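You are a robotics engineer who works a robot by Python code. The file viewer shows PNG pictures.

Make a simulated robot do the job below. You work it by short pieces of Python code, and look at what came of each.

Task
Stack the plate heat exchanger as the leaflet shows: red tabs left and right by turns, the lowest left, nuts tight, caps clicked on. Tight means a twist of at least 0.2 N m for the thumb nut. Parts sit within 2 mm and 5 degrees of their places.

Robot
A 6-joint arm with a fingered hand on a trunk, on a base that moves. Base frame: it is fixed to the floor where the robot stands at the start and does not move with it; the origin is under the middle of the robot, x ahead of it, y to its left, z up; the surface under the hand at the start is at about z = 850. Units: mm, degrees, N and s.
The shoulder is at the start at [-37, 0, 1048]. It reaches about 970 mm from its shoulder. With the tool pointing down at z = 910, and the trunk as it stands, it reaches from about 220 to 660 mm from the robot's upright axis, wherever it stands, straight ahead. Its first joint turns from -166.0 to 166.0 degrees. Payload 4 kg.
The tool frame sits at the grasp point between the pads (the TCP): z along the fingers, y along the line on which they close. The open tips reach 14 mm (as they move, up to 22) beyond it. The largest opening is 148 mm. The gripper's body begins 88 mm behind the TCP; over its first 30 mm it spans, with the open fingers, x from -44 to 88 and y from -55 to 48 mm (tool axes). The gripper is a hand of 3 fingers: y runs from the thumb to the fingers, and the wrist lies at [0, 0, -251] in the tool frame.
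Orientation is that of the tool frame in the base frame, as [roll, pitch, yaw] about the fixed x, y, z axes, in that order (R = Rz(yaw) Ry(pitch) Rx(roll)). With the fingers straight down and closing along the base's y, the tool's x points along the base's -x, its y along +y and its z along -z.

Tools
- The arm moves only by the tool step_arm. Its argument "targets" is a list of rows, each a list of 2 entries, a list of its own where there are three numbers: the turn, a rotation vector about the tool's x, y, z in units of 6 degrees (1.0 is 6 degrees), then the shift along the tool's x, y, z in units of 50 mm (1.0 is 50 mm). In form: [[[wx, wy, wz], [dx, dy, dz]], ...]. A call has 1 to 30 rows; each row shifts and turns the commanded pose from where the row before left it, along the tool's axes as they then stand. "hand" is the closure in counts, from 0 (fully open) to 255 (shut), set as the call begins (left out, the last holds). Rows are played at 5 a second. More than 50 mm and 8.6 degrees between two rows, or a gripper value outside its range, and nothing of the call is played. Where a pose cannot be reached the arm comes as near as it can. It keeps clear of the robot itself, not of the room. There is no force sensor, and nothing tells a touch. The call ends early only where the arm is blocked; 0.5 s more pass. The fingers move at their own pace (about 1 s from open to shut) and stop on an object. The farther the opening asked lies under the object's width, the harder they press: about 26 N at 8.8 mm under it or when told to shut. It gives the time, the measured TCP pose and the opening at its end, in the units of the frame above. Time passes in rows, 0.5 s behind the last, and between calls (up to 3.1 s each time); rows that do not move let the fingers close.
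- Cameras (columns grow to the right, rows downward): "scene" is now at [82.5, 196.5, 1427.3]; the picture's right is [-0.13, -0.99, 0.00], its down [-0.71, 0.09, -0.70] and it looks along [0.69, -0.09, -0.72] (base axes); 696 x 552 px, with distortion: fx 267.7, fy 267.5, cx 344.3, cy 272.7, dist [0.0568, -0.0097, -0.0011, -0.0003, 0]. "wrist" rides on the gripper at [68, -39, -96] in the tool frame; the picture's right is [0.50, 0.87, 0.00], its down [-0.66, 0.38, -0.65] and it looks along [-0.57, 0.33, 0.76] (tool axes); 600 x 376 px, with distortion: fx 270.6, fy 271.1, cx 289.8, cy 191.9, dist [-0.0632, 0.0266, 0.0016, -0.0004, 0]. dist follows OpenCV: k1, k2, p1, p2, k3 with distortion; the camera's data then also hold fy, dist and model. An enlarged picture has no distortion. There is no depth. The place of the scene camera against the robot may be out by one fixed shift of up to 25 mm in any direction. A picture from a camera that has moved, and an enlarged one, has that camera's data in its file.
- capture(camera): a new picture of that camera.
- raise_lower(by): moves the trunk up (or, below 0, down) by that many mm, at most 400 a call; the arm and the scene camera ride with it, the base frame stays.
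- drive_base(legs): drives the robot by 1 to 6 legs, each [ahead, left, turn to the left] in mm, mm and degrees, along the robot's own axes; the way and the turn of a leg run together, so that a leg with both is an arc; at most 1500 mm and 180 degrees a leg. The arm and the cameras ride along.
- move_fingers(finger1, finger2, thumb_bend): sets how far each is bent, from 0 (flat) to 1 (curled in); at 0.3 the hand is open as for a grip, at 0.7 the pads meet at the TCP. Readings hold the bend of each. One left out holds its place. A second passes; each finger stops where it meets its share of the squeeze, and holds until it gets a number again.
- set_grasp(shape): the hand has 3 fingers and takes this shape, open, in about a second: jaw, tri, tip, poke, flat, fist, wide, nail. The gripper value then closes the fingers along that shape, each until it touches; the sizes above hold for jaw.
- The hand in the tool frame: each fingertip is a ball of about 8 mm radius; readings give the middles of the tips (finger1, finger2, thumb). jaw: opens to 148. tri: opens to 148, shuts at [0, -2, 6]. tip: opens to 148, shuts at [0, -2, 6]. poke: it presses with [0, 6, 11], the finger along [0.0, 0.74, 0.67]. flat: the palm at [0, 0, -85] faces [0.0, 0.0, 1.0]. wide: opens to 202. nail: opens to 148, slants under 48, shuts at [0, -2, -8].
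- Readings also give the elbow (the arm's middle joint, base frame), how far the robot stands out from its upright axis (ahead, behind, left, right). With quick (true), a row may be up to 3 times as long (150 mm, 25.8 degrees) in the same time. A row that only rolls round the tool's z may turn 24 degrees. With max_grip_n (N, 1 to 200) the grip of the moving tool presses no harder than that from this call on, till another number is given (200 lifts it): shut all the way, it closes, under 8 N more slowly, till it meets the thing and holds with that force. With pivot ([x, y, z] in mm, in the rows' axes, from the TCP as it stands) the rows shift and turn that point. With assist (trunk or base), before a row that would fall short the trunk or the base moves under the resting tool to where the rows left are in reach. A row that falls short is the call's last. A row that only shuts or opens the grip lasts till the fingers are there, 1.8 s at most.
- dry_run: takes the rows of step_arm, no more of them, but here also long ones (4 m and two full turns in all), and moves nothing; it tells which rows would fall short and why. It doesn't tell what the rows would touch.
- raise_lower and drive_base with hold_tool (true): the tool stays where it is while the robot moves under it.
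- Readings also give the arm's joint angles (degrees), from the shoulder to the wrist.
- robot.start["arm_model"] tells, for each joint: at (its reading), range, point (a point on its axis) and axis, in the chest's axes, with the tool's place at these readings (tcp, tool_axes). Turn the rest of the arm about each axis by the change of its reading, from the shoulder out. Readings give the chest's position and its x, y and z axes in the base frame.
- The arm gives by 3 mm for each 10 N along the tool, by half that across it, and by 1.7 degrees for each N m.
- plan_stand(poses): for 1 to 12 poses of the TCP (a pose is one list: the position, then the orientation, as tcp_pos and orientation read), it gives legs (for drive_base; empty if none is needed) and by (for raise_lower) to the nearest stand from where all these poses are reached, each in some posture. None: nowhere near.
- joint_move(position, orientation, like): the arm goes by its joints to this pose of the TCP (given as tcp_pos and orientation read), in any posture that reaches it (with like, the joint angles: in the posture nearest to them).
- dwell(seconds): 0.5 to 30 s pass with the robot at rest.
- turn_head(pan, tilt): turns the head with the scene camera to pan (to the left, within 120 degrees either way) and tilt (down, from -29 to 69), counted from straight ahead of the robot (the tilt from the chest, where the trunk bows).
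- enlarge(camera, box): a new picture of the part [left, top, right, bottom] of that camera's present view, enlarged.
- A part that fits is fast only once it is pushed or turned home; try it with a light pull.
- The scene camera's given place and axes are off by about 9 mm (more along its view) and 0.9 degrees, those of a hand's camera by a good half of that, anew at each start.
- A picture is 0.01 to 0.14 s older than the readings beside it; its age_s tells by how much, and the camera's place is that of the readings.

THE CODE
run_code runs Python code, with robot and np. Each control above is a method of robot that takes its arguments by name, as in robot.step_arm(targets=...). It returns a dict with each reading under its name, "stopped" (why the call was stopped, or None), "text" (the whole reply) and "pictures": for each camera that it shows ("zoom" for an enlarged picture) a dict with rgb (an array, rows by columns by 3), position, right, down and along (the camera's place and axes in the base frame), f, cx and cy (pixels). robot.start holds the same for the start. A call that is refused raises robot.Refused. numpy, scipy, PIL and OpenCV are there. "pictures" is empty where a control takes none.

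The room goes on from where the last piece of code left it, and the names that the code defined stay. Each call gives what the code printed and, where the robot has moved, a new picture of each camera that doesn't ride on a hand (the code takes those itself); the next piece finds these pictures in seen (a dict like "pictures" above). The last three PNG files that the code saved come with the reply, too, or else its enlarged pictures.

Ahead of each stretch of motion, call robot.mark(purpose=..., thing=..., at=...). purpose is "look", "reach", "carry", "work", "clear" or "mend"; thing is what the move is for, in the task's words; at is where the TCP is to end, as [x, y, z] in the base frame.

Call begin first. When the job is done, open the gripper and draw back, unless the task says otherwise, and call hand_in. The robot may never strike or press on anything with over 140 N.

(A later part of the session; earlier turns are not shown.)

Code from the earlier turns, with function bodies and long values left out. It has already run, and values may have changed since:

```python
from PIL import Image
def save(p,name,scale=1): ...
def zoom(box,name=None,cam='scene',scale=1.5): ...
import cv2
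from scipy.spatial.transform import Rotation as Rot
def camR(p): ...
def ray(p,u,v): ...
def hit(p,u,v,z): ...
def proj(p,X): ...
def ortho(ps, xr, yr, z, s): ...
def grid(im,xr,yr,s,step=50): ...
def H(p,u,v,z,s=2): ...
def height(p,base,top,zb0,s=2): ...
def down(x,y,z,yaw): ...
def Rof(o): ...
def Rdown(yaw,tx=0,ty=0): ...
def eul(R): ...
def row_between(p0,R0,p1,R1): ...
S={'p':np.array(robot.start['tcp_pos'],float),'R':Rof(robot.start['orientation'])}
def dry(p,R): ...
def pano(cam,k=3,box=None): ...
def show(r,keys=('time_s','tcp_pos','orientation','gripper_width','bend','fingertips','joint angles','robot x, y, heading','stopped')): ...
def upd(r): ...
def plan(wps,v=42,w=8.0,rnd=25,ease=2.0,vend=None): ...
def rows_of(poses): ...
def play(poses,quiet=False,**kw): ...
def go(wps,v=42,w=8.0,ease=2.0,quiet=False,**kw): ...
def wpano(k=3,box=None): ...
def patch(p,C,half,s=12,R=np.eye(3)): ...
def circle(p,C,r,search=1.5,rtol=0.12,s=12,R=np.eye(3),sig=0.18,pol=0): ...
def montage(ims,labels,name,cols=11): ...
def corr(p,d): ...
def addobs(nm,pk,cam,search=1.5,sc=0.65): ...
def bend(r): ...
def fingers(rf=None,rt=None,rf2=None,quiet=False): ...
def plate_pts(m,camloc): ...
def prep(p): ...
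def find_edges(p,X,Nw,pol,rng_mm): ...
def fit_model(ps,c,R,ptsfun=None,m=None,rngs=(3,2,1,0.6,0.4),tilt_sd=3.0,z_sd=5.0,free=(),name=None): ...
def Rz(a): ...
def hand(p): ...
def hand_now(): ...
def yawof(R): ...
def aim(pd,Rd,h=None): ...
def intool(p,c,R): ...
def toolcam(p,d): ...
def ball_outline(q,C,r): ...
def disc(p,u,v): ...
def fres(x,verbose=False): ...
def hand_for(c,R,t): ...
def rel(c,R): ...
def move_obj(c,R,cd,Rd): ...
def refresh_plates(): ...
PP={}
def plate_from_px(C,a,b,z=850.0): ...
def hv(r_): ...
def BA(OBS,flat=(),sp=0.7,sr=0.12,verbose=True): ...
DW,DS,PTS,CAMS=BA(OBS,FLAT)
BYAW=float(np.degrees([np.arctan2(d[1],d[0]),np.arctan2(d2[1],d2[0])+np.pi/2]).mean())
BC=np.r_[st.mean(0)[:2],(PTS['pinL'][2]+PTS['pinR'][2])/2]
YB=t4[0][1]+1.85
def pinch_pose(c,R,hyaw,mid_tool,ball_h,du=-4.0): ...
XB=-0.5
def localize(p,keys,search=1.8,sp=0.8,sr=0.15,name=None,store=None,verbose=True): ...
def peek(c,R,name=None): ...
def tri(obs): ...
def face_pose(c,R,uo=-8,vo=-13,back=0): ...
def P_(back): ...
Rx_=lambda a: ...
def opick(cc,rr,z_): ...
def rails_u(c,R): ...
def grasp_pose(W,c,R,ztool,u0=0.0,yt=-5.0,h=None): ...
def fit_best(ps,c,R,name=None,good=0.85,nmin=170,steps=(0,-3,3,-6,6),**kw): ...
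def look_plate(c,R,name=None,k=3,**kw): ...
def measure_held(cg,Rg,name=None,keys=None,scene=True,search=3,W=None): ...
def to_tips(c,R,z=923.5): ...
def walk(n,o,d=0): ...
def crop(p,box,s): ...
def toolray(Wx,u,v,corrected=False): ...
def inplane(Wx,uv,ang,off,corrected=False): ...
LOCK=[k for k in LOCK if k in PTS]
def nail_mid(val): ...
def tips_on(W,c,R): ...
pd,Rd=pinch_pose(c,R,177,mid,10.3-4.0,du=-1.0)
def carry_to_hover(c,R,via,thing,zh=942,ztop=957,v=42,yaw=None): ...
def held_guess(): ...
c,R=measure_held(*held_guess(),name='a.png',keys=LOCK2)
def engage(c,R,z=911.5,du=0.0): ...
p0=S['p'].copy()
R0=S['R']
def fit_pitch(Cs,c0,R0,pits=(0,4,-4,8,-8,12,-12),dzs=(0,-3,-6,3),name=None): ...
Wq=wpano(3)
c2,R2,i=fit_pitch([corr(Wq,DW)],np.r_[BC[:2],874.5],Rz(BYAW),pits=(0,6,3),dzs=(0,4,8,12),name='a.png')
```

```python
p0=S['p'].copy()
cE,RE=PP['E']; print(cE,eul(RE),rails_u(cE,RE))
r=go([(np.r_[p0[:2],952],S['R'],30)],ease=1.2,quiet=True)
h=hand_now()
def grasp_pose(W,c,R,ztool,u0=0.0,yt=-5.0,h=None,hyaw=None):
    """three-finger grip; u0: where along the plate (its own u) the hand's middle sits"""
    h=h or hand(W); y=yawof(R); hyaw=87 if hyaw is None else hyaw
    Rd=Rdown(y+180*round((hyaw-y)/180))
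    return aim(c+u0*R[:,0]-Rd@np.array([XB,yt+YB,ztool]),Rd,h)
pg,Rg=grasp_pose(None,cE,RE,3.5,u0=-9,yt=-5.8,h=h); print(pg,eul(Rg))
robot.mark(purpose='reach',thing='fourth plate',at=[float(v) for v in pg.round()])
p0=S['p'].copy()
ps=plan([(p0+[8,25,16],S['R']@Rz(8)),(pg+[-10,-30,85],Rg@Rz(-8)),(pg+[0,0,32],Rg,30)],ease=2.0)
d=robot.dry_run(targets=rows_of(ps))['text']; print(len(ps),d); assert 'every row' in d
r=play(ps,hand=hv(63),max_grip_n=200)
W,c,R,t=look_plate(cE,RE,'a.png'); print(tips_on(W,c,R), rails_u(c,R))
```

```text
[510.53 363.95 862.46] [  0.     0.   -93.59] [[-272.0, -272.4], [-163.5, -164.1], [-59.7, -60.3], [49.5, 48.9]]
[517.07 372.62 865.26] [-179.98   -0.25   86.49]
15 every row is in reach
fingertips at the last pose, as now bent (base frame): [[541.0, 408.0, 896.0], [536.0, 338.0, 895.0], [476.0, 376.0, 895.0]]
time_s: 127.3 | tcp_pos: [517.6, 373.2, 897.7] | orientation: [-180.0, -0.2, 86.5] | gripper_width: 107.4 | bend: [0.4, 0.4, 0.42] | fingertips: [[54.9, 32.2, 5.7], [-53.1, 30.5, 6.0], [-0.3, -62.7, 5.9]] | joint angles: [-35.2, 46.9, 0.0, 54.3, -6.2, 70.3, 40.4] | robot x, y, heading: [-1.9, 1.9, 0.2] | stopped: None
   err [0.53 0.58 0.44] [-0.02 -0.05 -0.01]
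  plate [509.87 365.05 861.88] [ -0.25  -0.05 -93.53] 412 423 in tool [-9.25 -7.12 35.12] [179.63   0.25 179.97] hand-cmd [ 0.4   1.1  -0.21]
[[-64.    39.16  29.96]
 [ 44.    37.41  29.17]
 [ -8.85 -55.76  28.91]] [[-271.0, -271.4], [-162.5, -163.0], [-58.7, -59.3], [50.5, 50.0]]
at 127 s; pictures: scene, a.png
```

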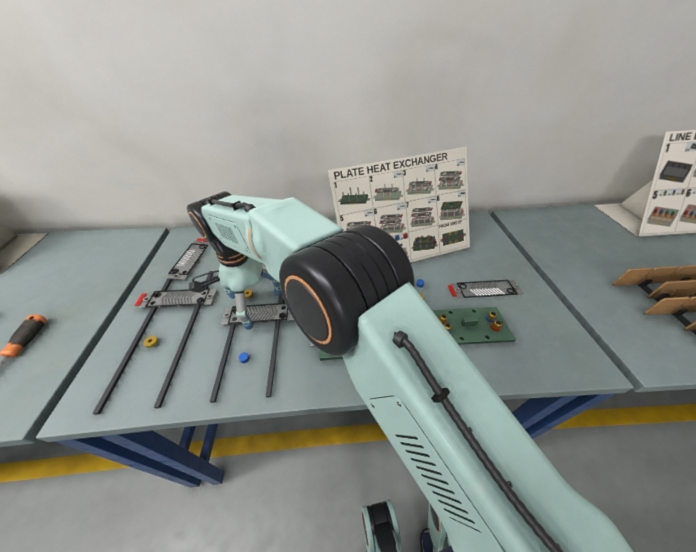

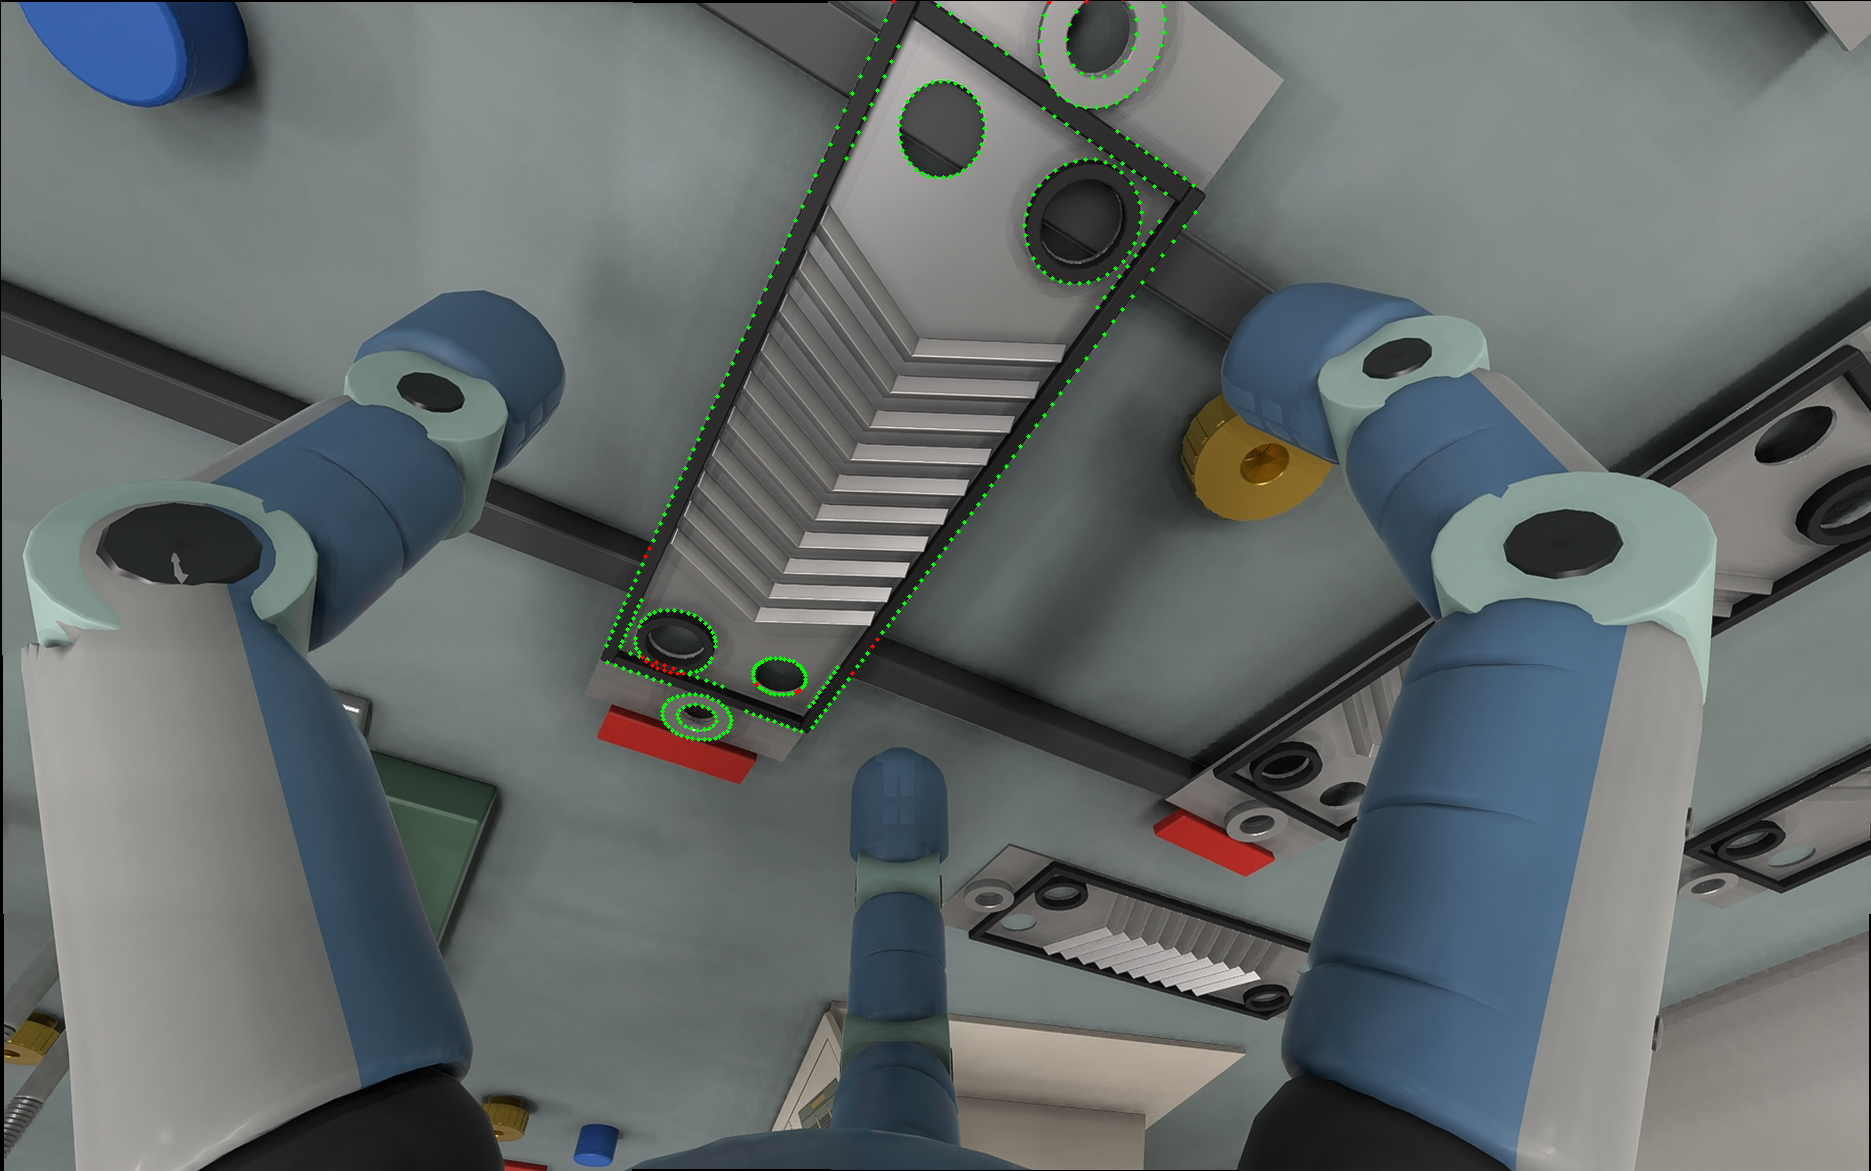

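```python
def plate_map(W,c,R,dz,name,ur=(-100,100),vr=(-70,110),s=6,marks=()):
    C=corr(W,DW); us=np.arange(ur[0],ur[1],1/s); vs=np.arange(vr[1],vr[0],-1/s)
    U,V=np.meshgrid(us,vs); X=c+U[...,None]*R[:,0]+V[...,None]*R[:,1]+np.array([0,0,dz])
    uv=proj(C,X).astype(np.float32); im=cv2.remap(W['rgb'],uv[...,0],uv[...,1],cv2.INTER_CUBIC)
    im=np.clip(255*(im/255.)**0.7,0,255).astype(np.uint8)
    for u in range(int(ur[0]),int(ur[1]),10):
        x=int((u-ur[0])*s); cv2.putText(im,str(u),(x-10,12),0,0.4,(255,255,0),1)
        for v in range(int(vr[0]),int(vr[1]),10): cv2.drawMarker(im,(x,int((vr[1]-v)*s)),(255,255,0),cv2.MARKER_CROSS,4,1)
    for v in range(int(vr[0]),int(vr[1]),10): cv2.putText(im,str(v),(0,int((vr[1]-v)*s)+4),0,0.4,(255,255,0),1)
    for u,v,rr in marks: cv2.circle(im,(int((u-ur[0])*s),int((vr[1]-v)*s)),int(rr*s),(0,255,0),1)
    Image.fromarray(im).save(name)
plate_map(W,c,R,-3.45,'a.png',marks=[(9.6-54.6,37.3,8),(9.6+54.6,37.3,8),(9.6,-57,8)])
C=corr(W,DW); n3=hit(C,1264,463,c[2]+0.7); uv,X,rr,vis,sc=circle(C,n3,4.35,search=2,rtol=0); print(X,(X-c)@R)
```

```text
[581.28 403.36 862.58] [-42.63  68.91   1.04]
at 127 s; pictures: a.png
```

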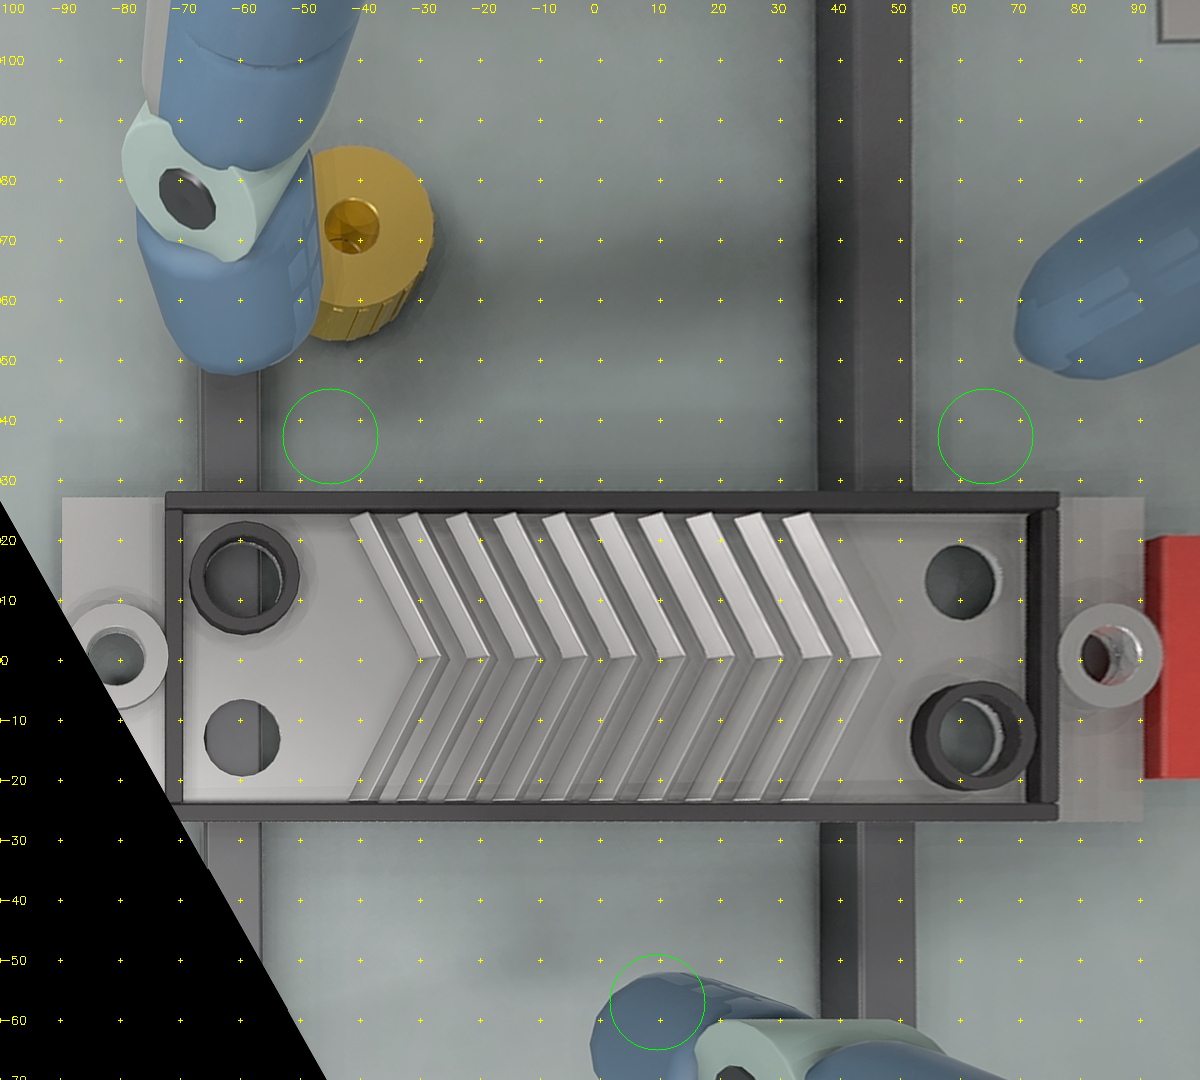

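```python
pg,Rg=grasp_pose(W,c,R,4.0,u0=8.3,yt=-5.8); p0=S['p'].copy(); print(pg-p0)
r=go([(pg+[0,0,16],Rg,14),(pg,Rg,8)],ease=1.3,max_grip_n=10)
W,c,R,t=look_plate(c,R); print(tips_on(W,c,R))
if abs(t[0][2]-4)<1.5:
    fingers(rt=33)
    W,c,R,t=look_plate(c,R,'a.png'); print(tips_on(W,c,R))
```

```text
[ -2.62 -16.8  -31.16]
time_s: 128.7 | tcp_pos: [515.4, 355.8, 866.5] | orientation: [-180.0, -0.3, 86.5] | gripper_width: 107.4 | bend: [0.4, 0.4, 0.42] | fingertips: [[54.9, 32.2, 5.7], [-53.1, 30.5, 6.0], [-0.3, -62.7, 5.9]] | joint angles: [-33.7, 46.4, 0.0, 60.4, -6.2, 64.6, 39.4] | robot x, y, heading: [-1.9, 1.9, 0.2] | stopped: None
   err [ 0.95 -0.03  0.4 ] [-0.14  0.25  0.02]
  plate [510.48 364.93 860.74] [ -0.05  -0.07 -93.61] 335 344 in tool [ 8.15 -5.93  4.34] [ 179.86    0.24 -179.89] hand-cmd [ 1.44  0.59 -1.04]
[[-46.83  38.04  -1.08]
 [ 61.17  36.55  -1.84]
 [  8.55 -56.75  -1.74]]
time_s: 130.0 | tcp_pos: [515.4, 355.8, 866.8] | orientation: [179.9, -0.3, 86.5] | gripper_width: 71.6 | bend: [0.4, 0.4, 0.56] | fingertips: [[53.6, 33.4, 6.0], [-54.3, 32.4, 6.0], [0.3, -34.4, 5.4]] | joint angles: [-33.7, 46.4, 0.0, 60.4, -6.2, 64.6, 39.4] | robot x, y, heading: [-1.9, 1.9, 0.2] | stopped: None
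   radii [63.15 63.23 34.4 ]
  plate [515.27 364.7  861.21] [ -0.02  -0.07 -93.58] 338 348 in tool [ 8.2  -1.06  4.17] [ 179.87    0.26 -179.91] hand-cmd [ 1.37  0.61 -0.74]
[[-45.46  34.4   -1.55]
 [ 62.44  33.56  -2.03]
 [  7.94 -33.32  -1.34]]
at 130 s; pictures: scene, a.png
```

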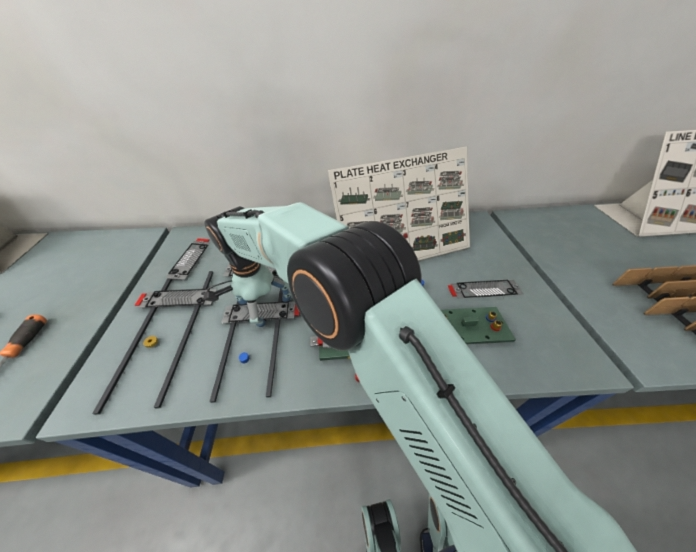

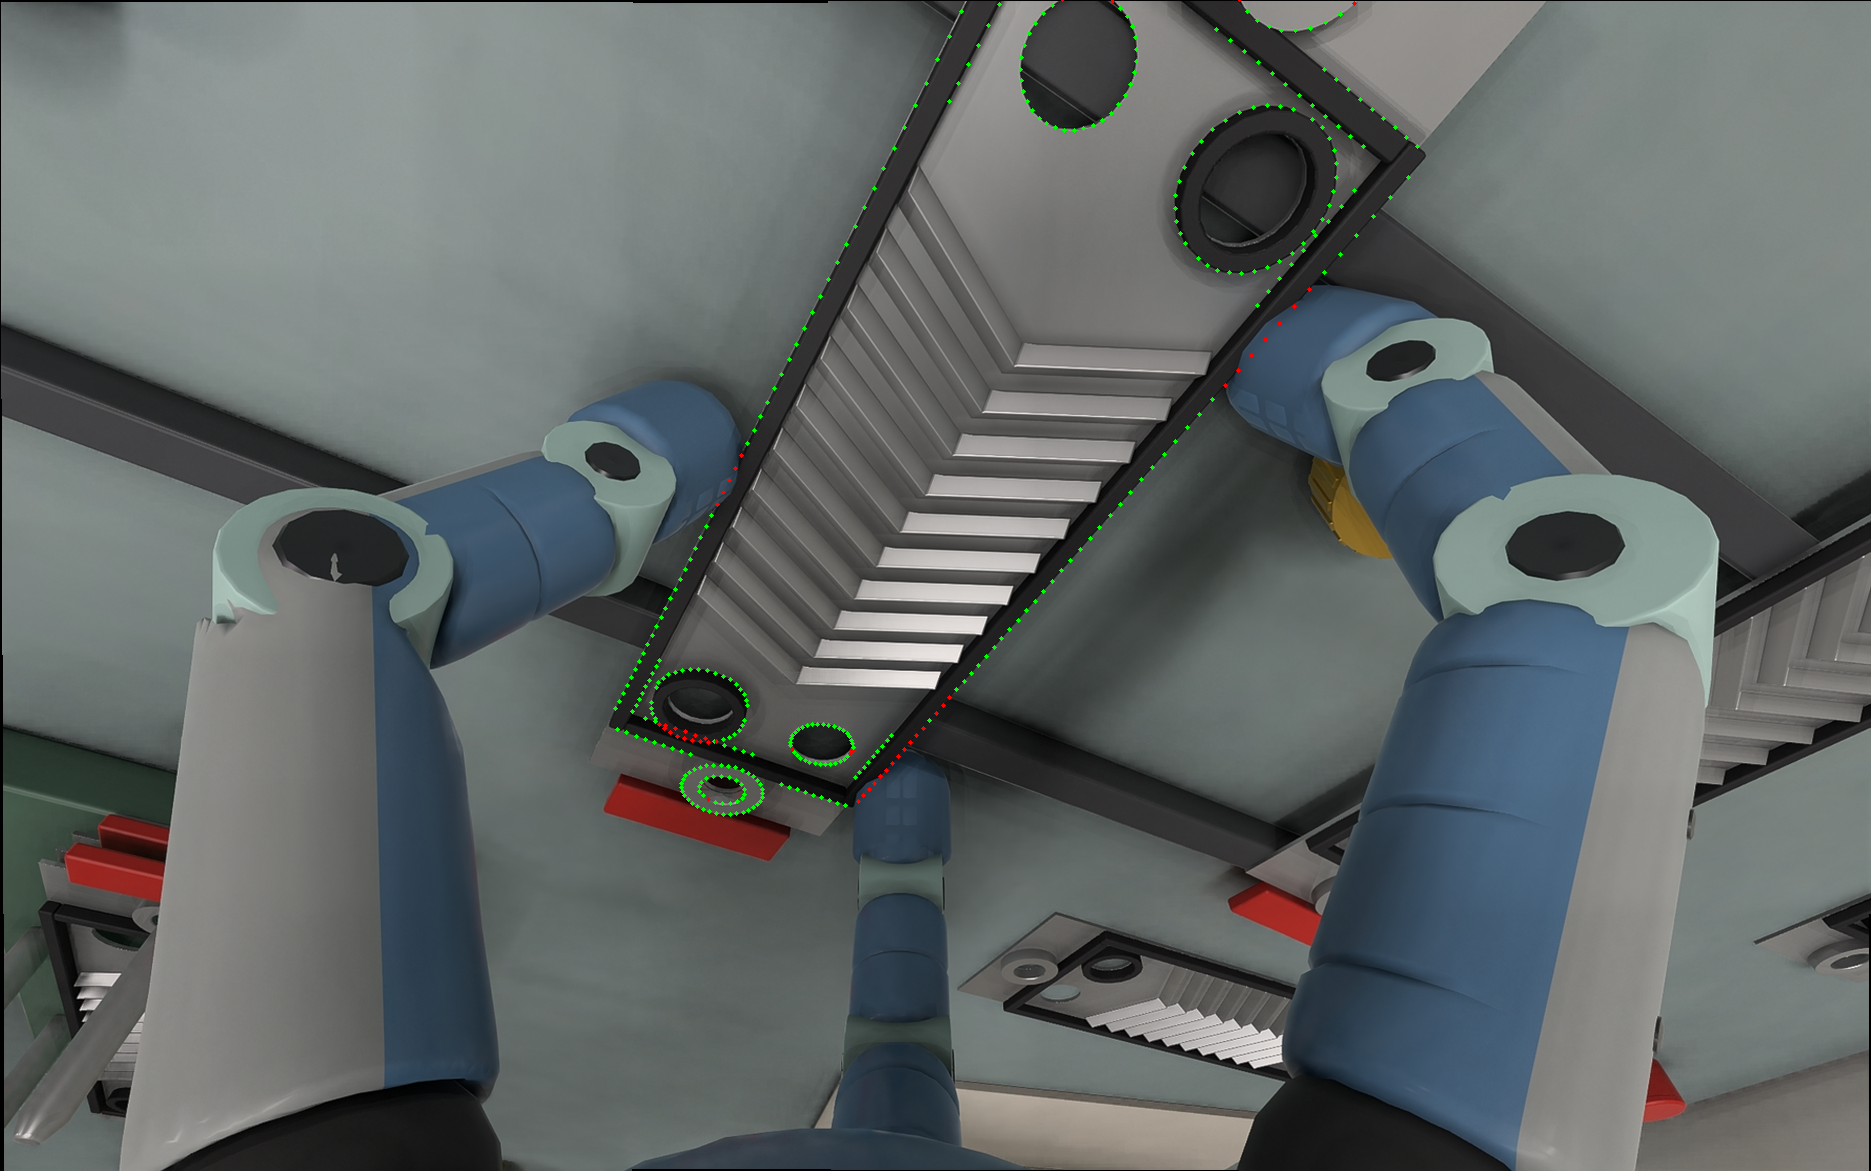

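```python
fingers(rt=29.5)
W,c,R,t=look_plate(c,R); print(tips_on(W,c,R)); S['t']=t
r=carry_to_hover(c,R,[],'fourth plate',v=40)
c,R=measure_held(*held_guess(),name='a.png',keys=LOCK); print(S['ok'])
```

```text
time_s: 130.9 | tcp_pos: [515.5, 355.8, 866.9] | orientation: [179.9, -0.3, 86.5] | gripper_width: 70.8 | bend: [0.39, 0.39, 0.58] | fingertips: [[53.8, 34.6, 5.9], [-54.3, 34.9, 5.9], [0.4, -31.0, 6.0]] | joint angles: [-33.7, 46.4, 0.0, 60.4, -6.2, 64.6, 39.4] | robot x, y, heading: [-1.9, 1.9, 0.2] | stopped: None
   radii [63.97 64.55 31.  ]
  plate [518.85 364.5  861.26] [ -0.05  -0.07 -93.6 ] 353 362 in tool [8.2  2.42 4.13] [ 179.84    0.26 -179.9 ] hand-cmd [ 1.48  0.62 -0.74]
[[-45.67  32.1   -1.48]
 [ 62.43  32.6   -1.96]
 [  7.85 -33.4   -2.  ]]
time_s: 134.1 | tcp_pos: [402.3, 109.4, 946.8] | orientation: [-179.8, -0.1, 87.0] | gripper_width: 70.8 | bend: [0.39, 0.39, 0.58] | fingertips: [[55.2, 35.4, 5.6], [-54.3, 34.9, 5.9], [0.4, -31.0, 6.0]] | joint angles: [-14.9, 9.9, 0.0, 109.3, -3.2, 51.1, 19.7] | robot x, y, heading: [-1.9, 1.9, 0.2] | stopped: None
   err [-0.89  1.67 -0.02] [ 0.11 -0.02 -0.13]
  loc [ 0.09 -0.29  0.43  0.19  0.02  0.15] {'stNL': 0.4, 'stFL': 0.4, 'stFR': 0.2, 'capR1': 0.6, 'nzLF': 0.5, 'nzLN': 0.3, 'nzRF': 4.9, 'nzRN': 4.8, 'capB1': 0.1, 'e2L': 0.6}
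  wrist: along 1.29 across 0.79 over pins 25.75 angles [   0.03   -0.13 -179.83] 336 353 in tool [8.18 2.52 4.47] [-179.81    0.32 -179.89]
  scene: along 1.21 across 1.04 over pins 25.75 angles [   0.02   -0.15 -179.79] 418 425
True
at 134 s; pictures: scene, a.png
```

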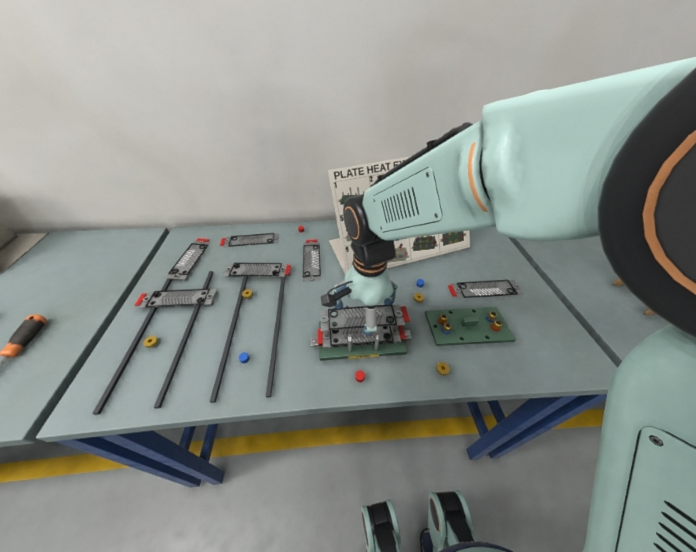

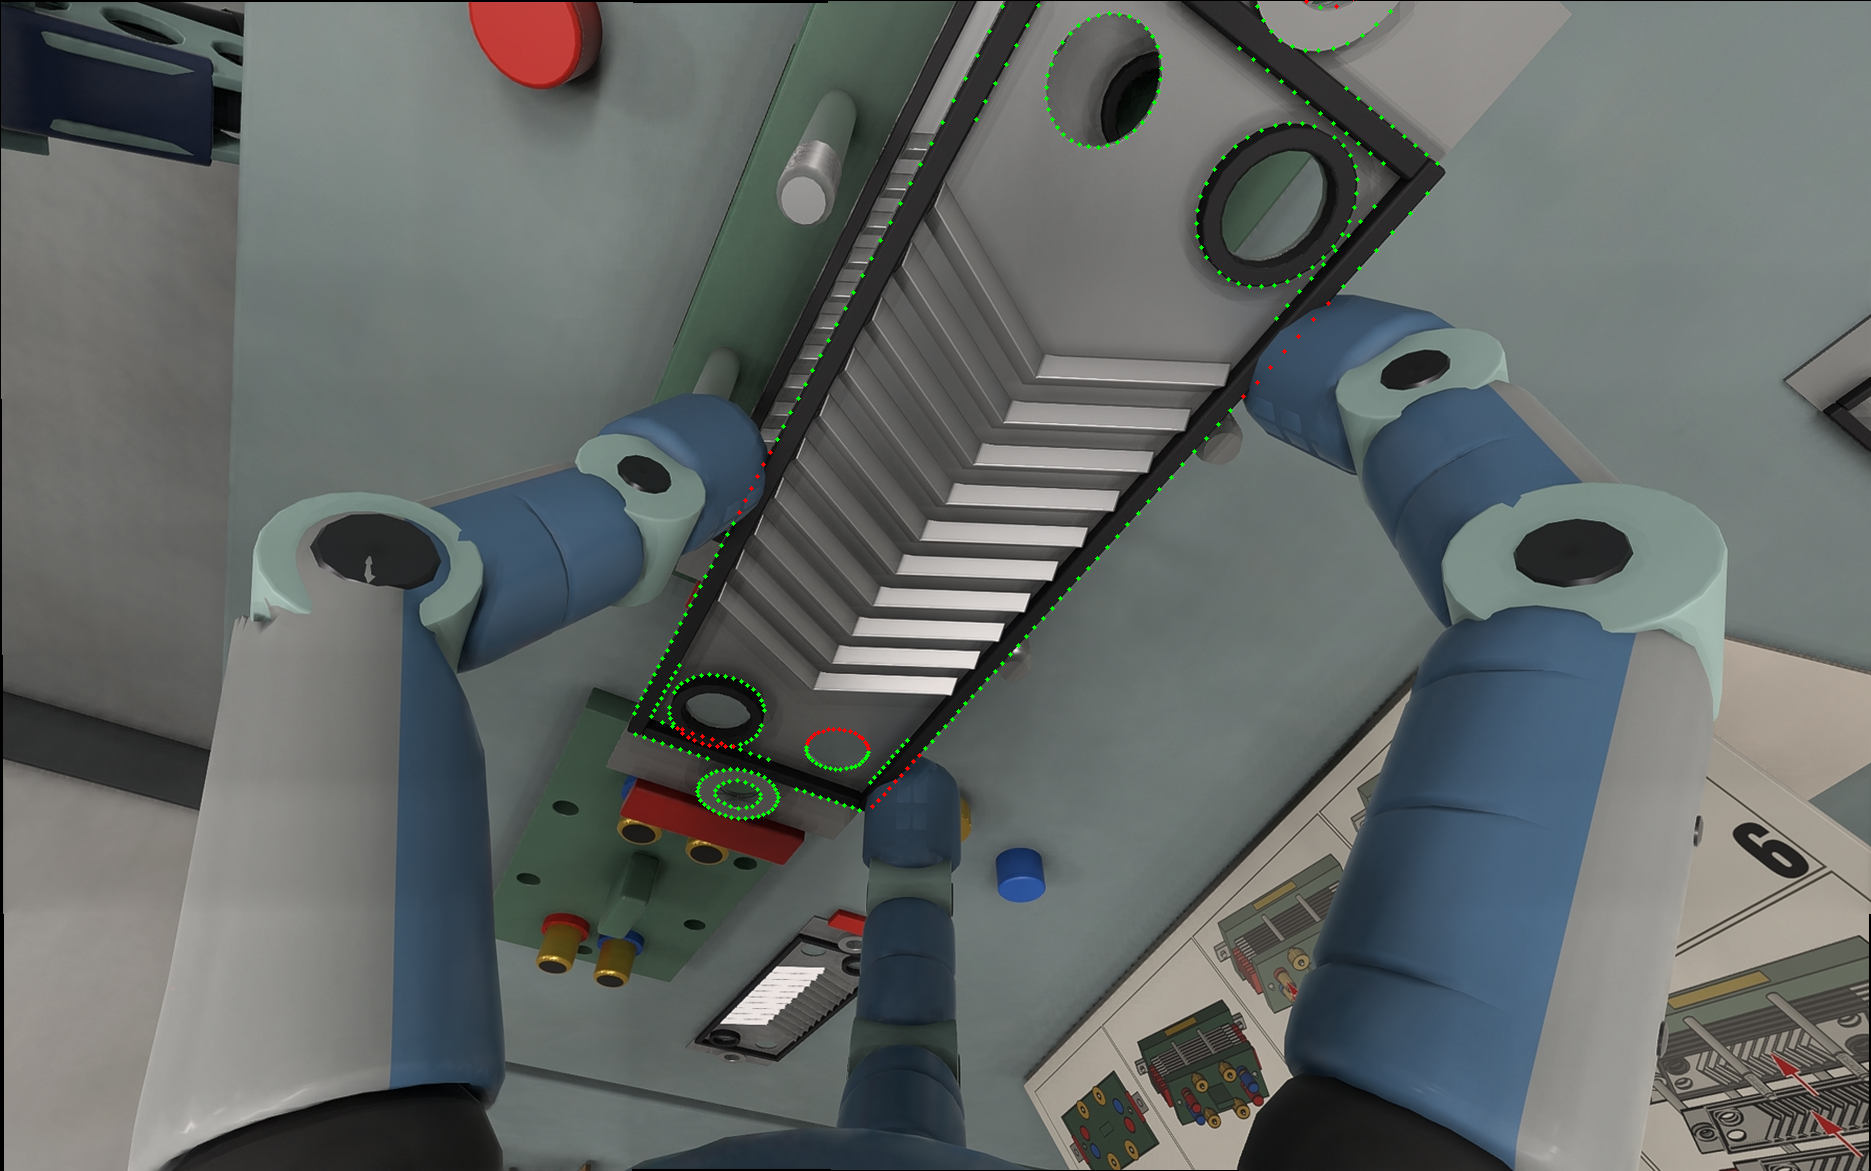

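```python
def onto_pins(c,R,z=911.5,du=0.0):
    y=BYAW+180*round((yawof(R)-BYAW)/180)
    pc,Rc=move_obj(c,R,np.r_[BC[:2],z]+du*Rz(BYAW)[:,0],Rz(y)); p0=S['p'].copy()
    return go([(pc+[0,0,max(2,c[2]-z-9)],Rc,8),(pc+[0,0,13],Rc,10),(pc,Rc,6)],ease=1.3)
def seat3(c,R,zrel):
    onto_pins(c,R); c2,R2,t2,i=peek(c,R,'a.png')
    ok=i['inl']>250 and np.linalg.norm(t2[0]-S['t'][0])<1.0 and np.degrees(Rot.from_matrix(S['t'][1].T@t2[1]).magnitude())<1.2
    print('engaged',ok)
    if ok:
        go([(S['p']+[0,0,zrel-911.5],S['R'],12)],ease=1.5); c2,R2,t2,i=peek(c,R,'a.png')
    return ok
ok=seat3(c,R,884)
```

```text
time_s: 135.7 | tcp_pos: [403.8, 108.3, 916.6] | orientation: [-179.8, 0.0, 87.0] | gripper_width: 71.0 | bend: [0.39, 0.39, 0.58] | fingertips: [[55.2, 35.4, 5.6], [-54.3, 34.9, 5.9], [0.4, -31.0, 6.0]] | joint angles: [-14.5, 12.7, 0.0, 111.1, -3.4, 46.5, 19.6] | robot x, y, heading: [-1.9, 1.9, 0.2] | stopped: None
   err [-0.08  1.9   1.29] [ 0.08 -0.25 -0.31]
  peek: along -1.38 across 0.02 over pins -5.57 angles [   0.01   -0.35 -180.  ] top z 911.7 341 in tool [8.66 2.57 4.39] [-179.84    0.29 -179.77]
engaged True
time_s: 136.8 | tcp_pos: [404.5, 106.7, 888.0] | orientation: [-179.7, 0.0, 87.0] | gripper_width: 71.0 | bend: [0.39, 0.39, 0.58] | fingertips: [[55.2, 35.4, 5.6], [-54.3, 34.9, 5.9], [0.4, -31.0, 6.0]] | joint angles: [-14.4, 15.3, 0.0, 112.3, -3.7, 42.7, 19.9] | robot x, y, heading: [-1.9, 1.9, 0.2] | stopped: None
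   err [0.62 0.3  0.19] [ 0.18 -0.25 -0.31]
  peek: along -0.91 across 0.19 over pins -31.28 angles [   0.     -0.41 -179.97] top z 886.0 340 in tool [8.31 2.56 4.59] [-179.72    0.36 -179.78]
at 137 s; pictures: scene, a.png
```

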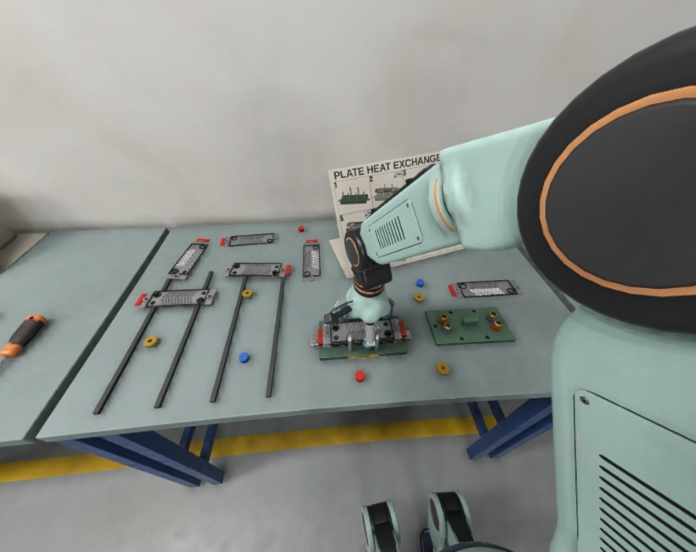

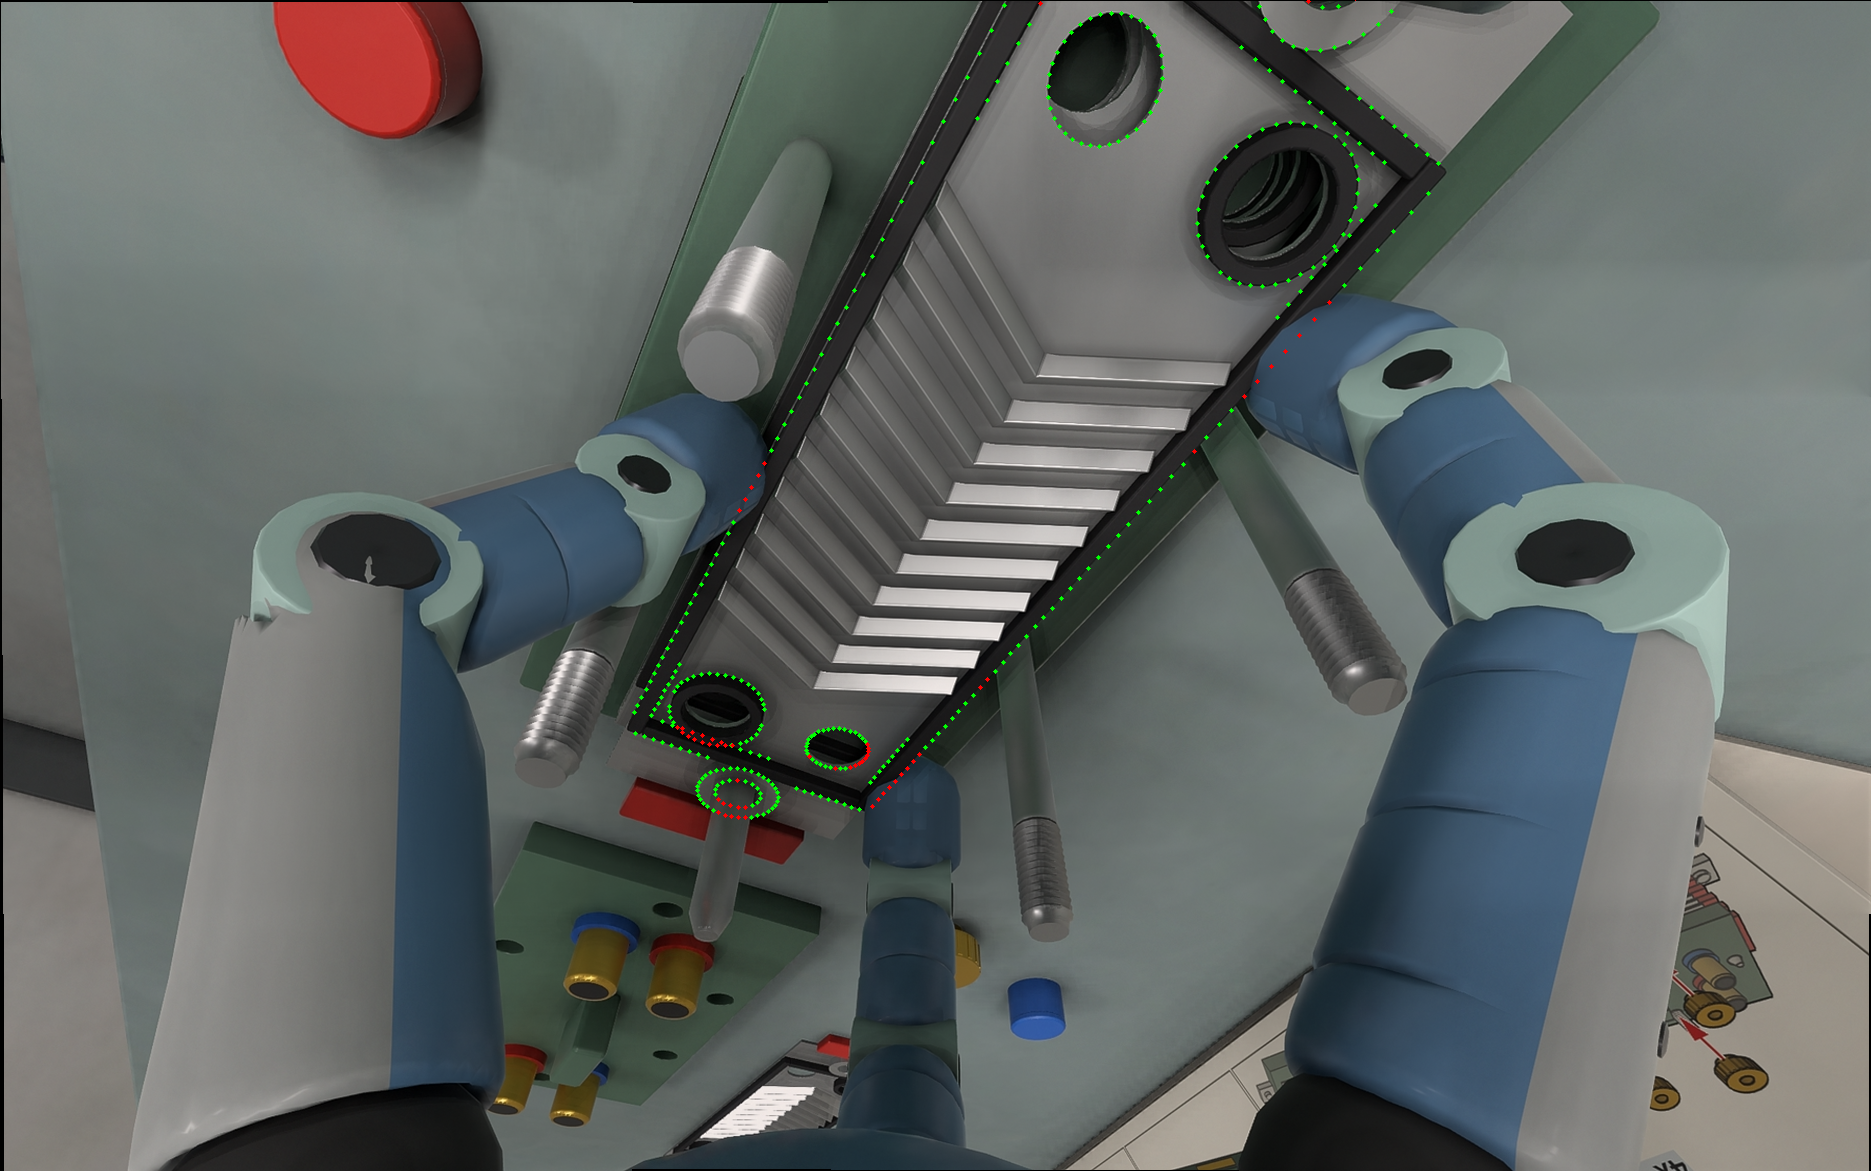

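```python
def seat_check(n,name='a.png'):
    Wq=wpano(3); zs=864+3.46*n
    c2,R2,i=fit_pitch([corr(Wq,DW)],np.r_[BC[:2],zs],Rz(BYAW),pits=(0,4,-4),dzs=(0,3,-3,6),name=name); print('  seat',n,rel(c2,R2),'top %.1f want %.1f'%(c2[2],zs),i['inl'],i['n'])
    return abs(c2[2]-zs)<2.6 and i['inl']>200 and abs(eul(Rz(BYAW).T@R2)[1])<1
robot.mark(purpose='clear',thing='fourth plate',at=[404,107,955])
fingers(78,42)
assert seat_check(4,'b.png')
r=go([(np.r_[S['p'][:2],955],S['R'],30)],ease=1.2,quiet=True,max_grip_n=200)
cC,RC=PP['C']; print(cC,eul(RC))
MID=np.array([XB,20.0+YB,2.2])
pd,Rd=pinch_pose(cC,RC,177,MID,9.0+20,du=2.0); pg,Rg=aim(pd,Rd); print(pg,eul(Rg))
robot.mark(purpose='reach',thing='fifth plate',at=[float(v) for v in (pg-[0,0,20]).round()])
p0=S['p'].copy()
ps=plan([(p0+[8,-25,12],S['R']@Rz(-8)),(pg+[-10,40,62],Rg@Rz(8)),(pg,Rg,25)],ease=2.0)
d=robot.dry_run(targets=rows_of(ps))['text']; print(len(ps),d); assert 'every row' in d
r=play(ps,hand=143)
W,c,R,t=look_plate(cC,RC,'a.png'); print(tips_on(W,c,R))
```

```text
time_s: 138.0 | tcp_pos: [404.6, 106.8, 888.0] | orientation: [-179.8, 0.0, 87.0] | gripper_width: 86.2 | bend: [0.35, 0.35, 0.5] | fingertips: [[63.6, 36.4, 7.6], [-63.3, 36.5, 5.7], [0.4, -42.9, 6.1]] | joint angles: [-14.4, 15.3, 0.0, 112.3, -3.6, 42.6, 19.8] | robot x, y, heading: [-1.9, 1.9, 0.2] | stopped: None
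   radii [73.28 73.07 42.9 ]
  seat 4 along -0.85 across 1.52 over pins -36.69 angles [0.09 0.13 0.06] top 880.6 want 877.8 346 354
Traceback (most recent call last):
  File "code101", line 7, in <module>
    assert seat_check(4,'b.png')
           ~~~~~~~~~~^^^^^^^^^^^
AssertionError
at 138 s; pictures: scene, b.png
```

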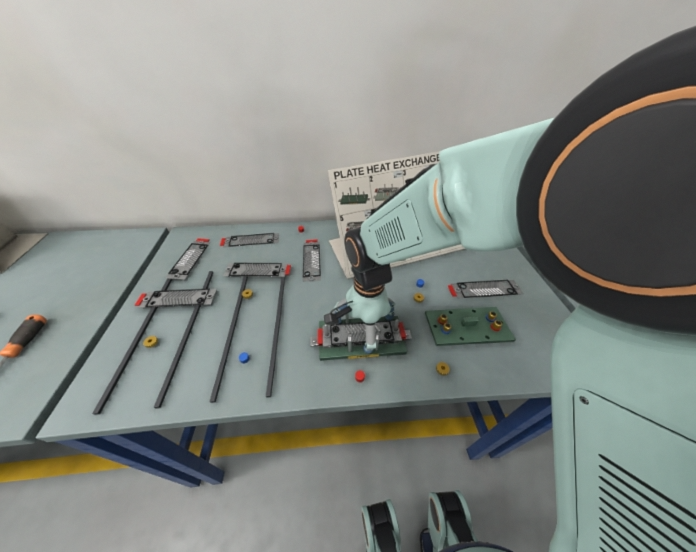

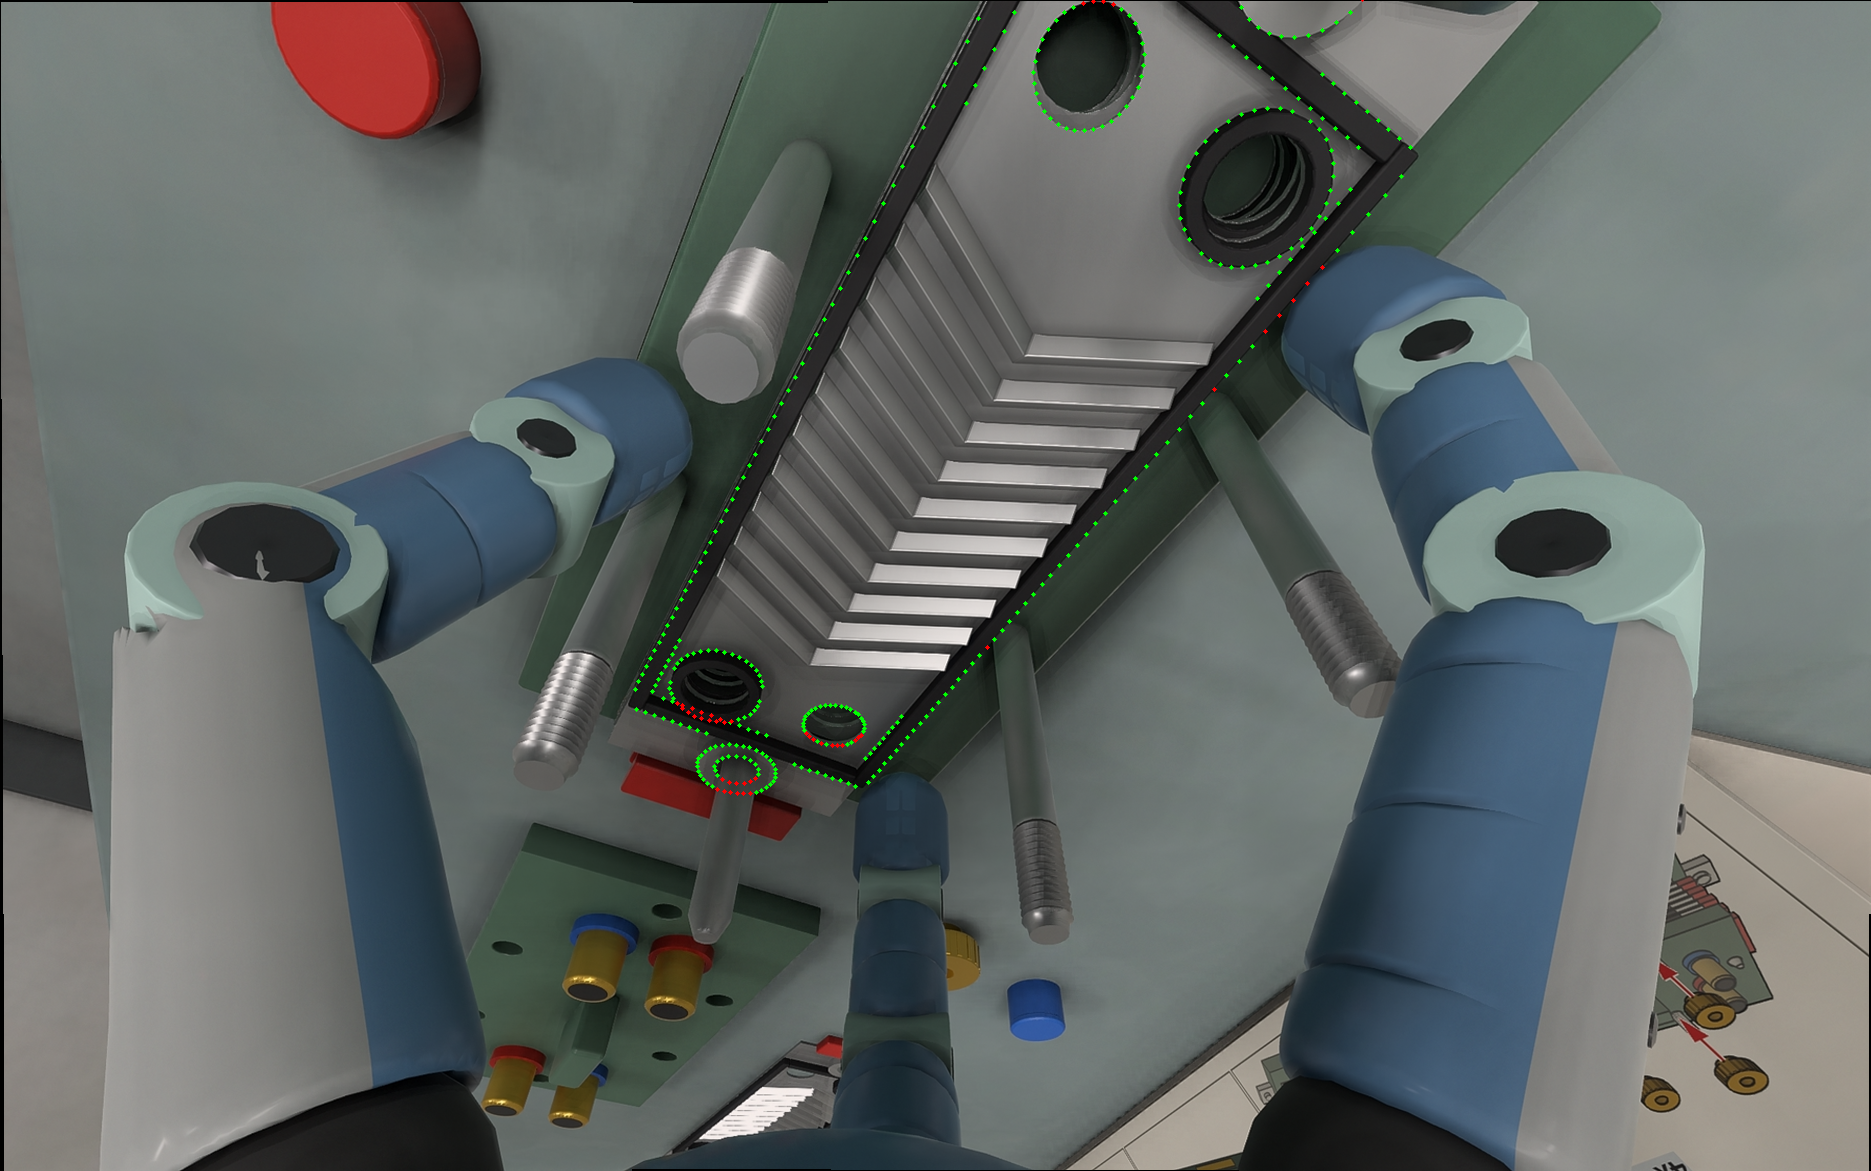

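```python
def seat_check(n,name='a.png',keys=None):
    Wq=wpano(3); zs=864+3.5*n; C=localize(corr(Wq,DW),keys or LOCK,search=3.5,sp=1.5,sr=0.2)
    c2,R2,i=fit_pitch([C],np.r_[BC[:2],zs],Rz(BYAW),pits=(0,4,-4),dzs=(0,3,-3,6),name=name); print('  seat',n,rel(c2,R2),'top %.1f want %.1f'%(c2[2],zs),i['inl'],i['n'])
    return abs(c2[2]-zs)<2 and i['inl']>200 and abs(eul(Rz(BYAW).T@R2)[1])<1
assert seat_check(4,None)
r=go([(np.r_[S['p'][:2],955],S['R'],30)],ease=1.2,quiet=True,max_grip_n=200)
cC,RC=PP['C']; print(cC,eul(RC))
MID=np.array([XB,20.0+YB,2.2])
pd,Rd=pinch_pose(cC,RC,177,MID,9.0+20,du=2.0); pg,Rg=aim(pd,Rd); print(pg,eul(Rg))
robot.mark(purpose='reach',thing='fifth plate',at=[float(v) for v in (pg-[0,0,20]).round()])
p0=S['p'].copy()
ps=plan([(p0+[8,-25,12],S['R']@Rz(-8)),(pg+[-10,40,62],Rg@Rz(8)),(pg,Rg,25)],ease=2.0)
d=robot.dry_run(targets=rows_of(ps))['text']; print(len(ps),d); assert 'every row' in d
r=play(ps,hand=143)
W,c,R,t=look_plate(cC,RC,'a.png'); print(tips_on(W,c,R))
```

```text
loc [ 0.82 -0.45  0.74  0.08  0.06  0.12] {'stNL': 0.5, 'stFL': 0.4, 'stFR': 0.2, 'capR1': 0.7, 'nzLF': 0.4, 'nzLN': 0.4, 'nzRF': 5.7, 'nzRN': 8.9, 'capB1': 0.3}
  seat 4 along -0.36 across 0.68 over pins -37.65 angles [ 0.02 -0.    0.  ] top 879.6 want 878.0 344 353
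[ 516.35 -256.52  853.46] [ 0.    0.   87.12]
[ 512.82 -275.26  881.61] [-174.     -0.2   176.73]
16 every row is in reach
fingertips at the last pose, as now bent (base frame): [[448.0, -232.0, 873.0], [584.0, -240.0, 873.0], [511.0, -316.0, 881.0]]
time_s: 142.8 | tcp_pos: [513.0, -274.2, 883.8] | orientation: [-174.2, -0.2, 176.6] | gripper_width: 64.4 | bend: [0.53, 0.53, 0.47] | fingertips: [[36.3, 19.4, 2.1], [-34.8, 20.2, 1.8], [0.2, -39.9, 2.3]] | joint angles: [25.3, 36.0, 0.0, 76.6, -1.3, 56.0, -110.8] | robot x, y, heading: [-1.9, 1.9, 0.2] | stopped: None
   err [0.18 1.06 2.19] [-0.21  0.01  0.13]
  plate [ 515.83 -255.8   853.  ] [-0.22 -0.03 86.82] 363 365 in tool [-1.2  21.35 27.47] [179.6    5.91  89.8 ] hand-cmd [0.81 1.14 0.91]
[[  0.8   37.33  25.69]
 [  1.39 -33.77  25.44]
 [-58.33   1.4   31.36]]
at 143 s; pictures: scene, a.png
```

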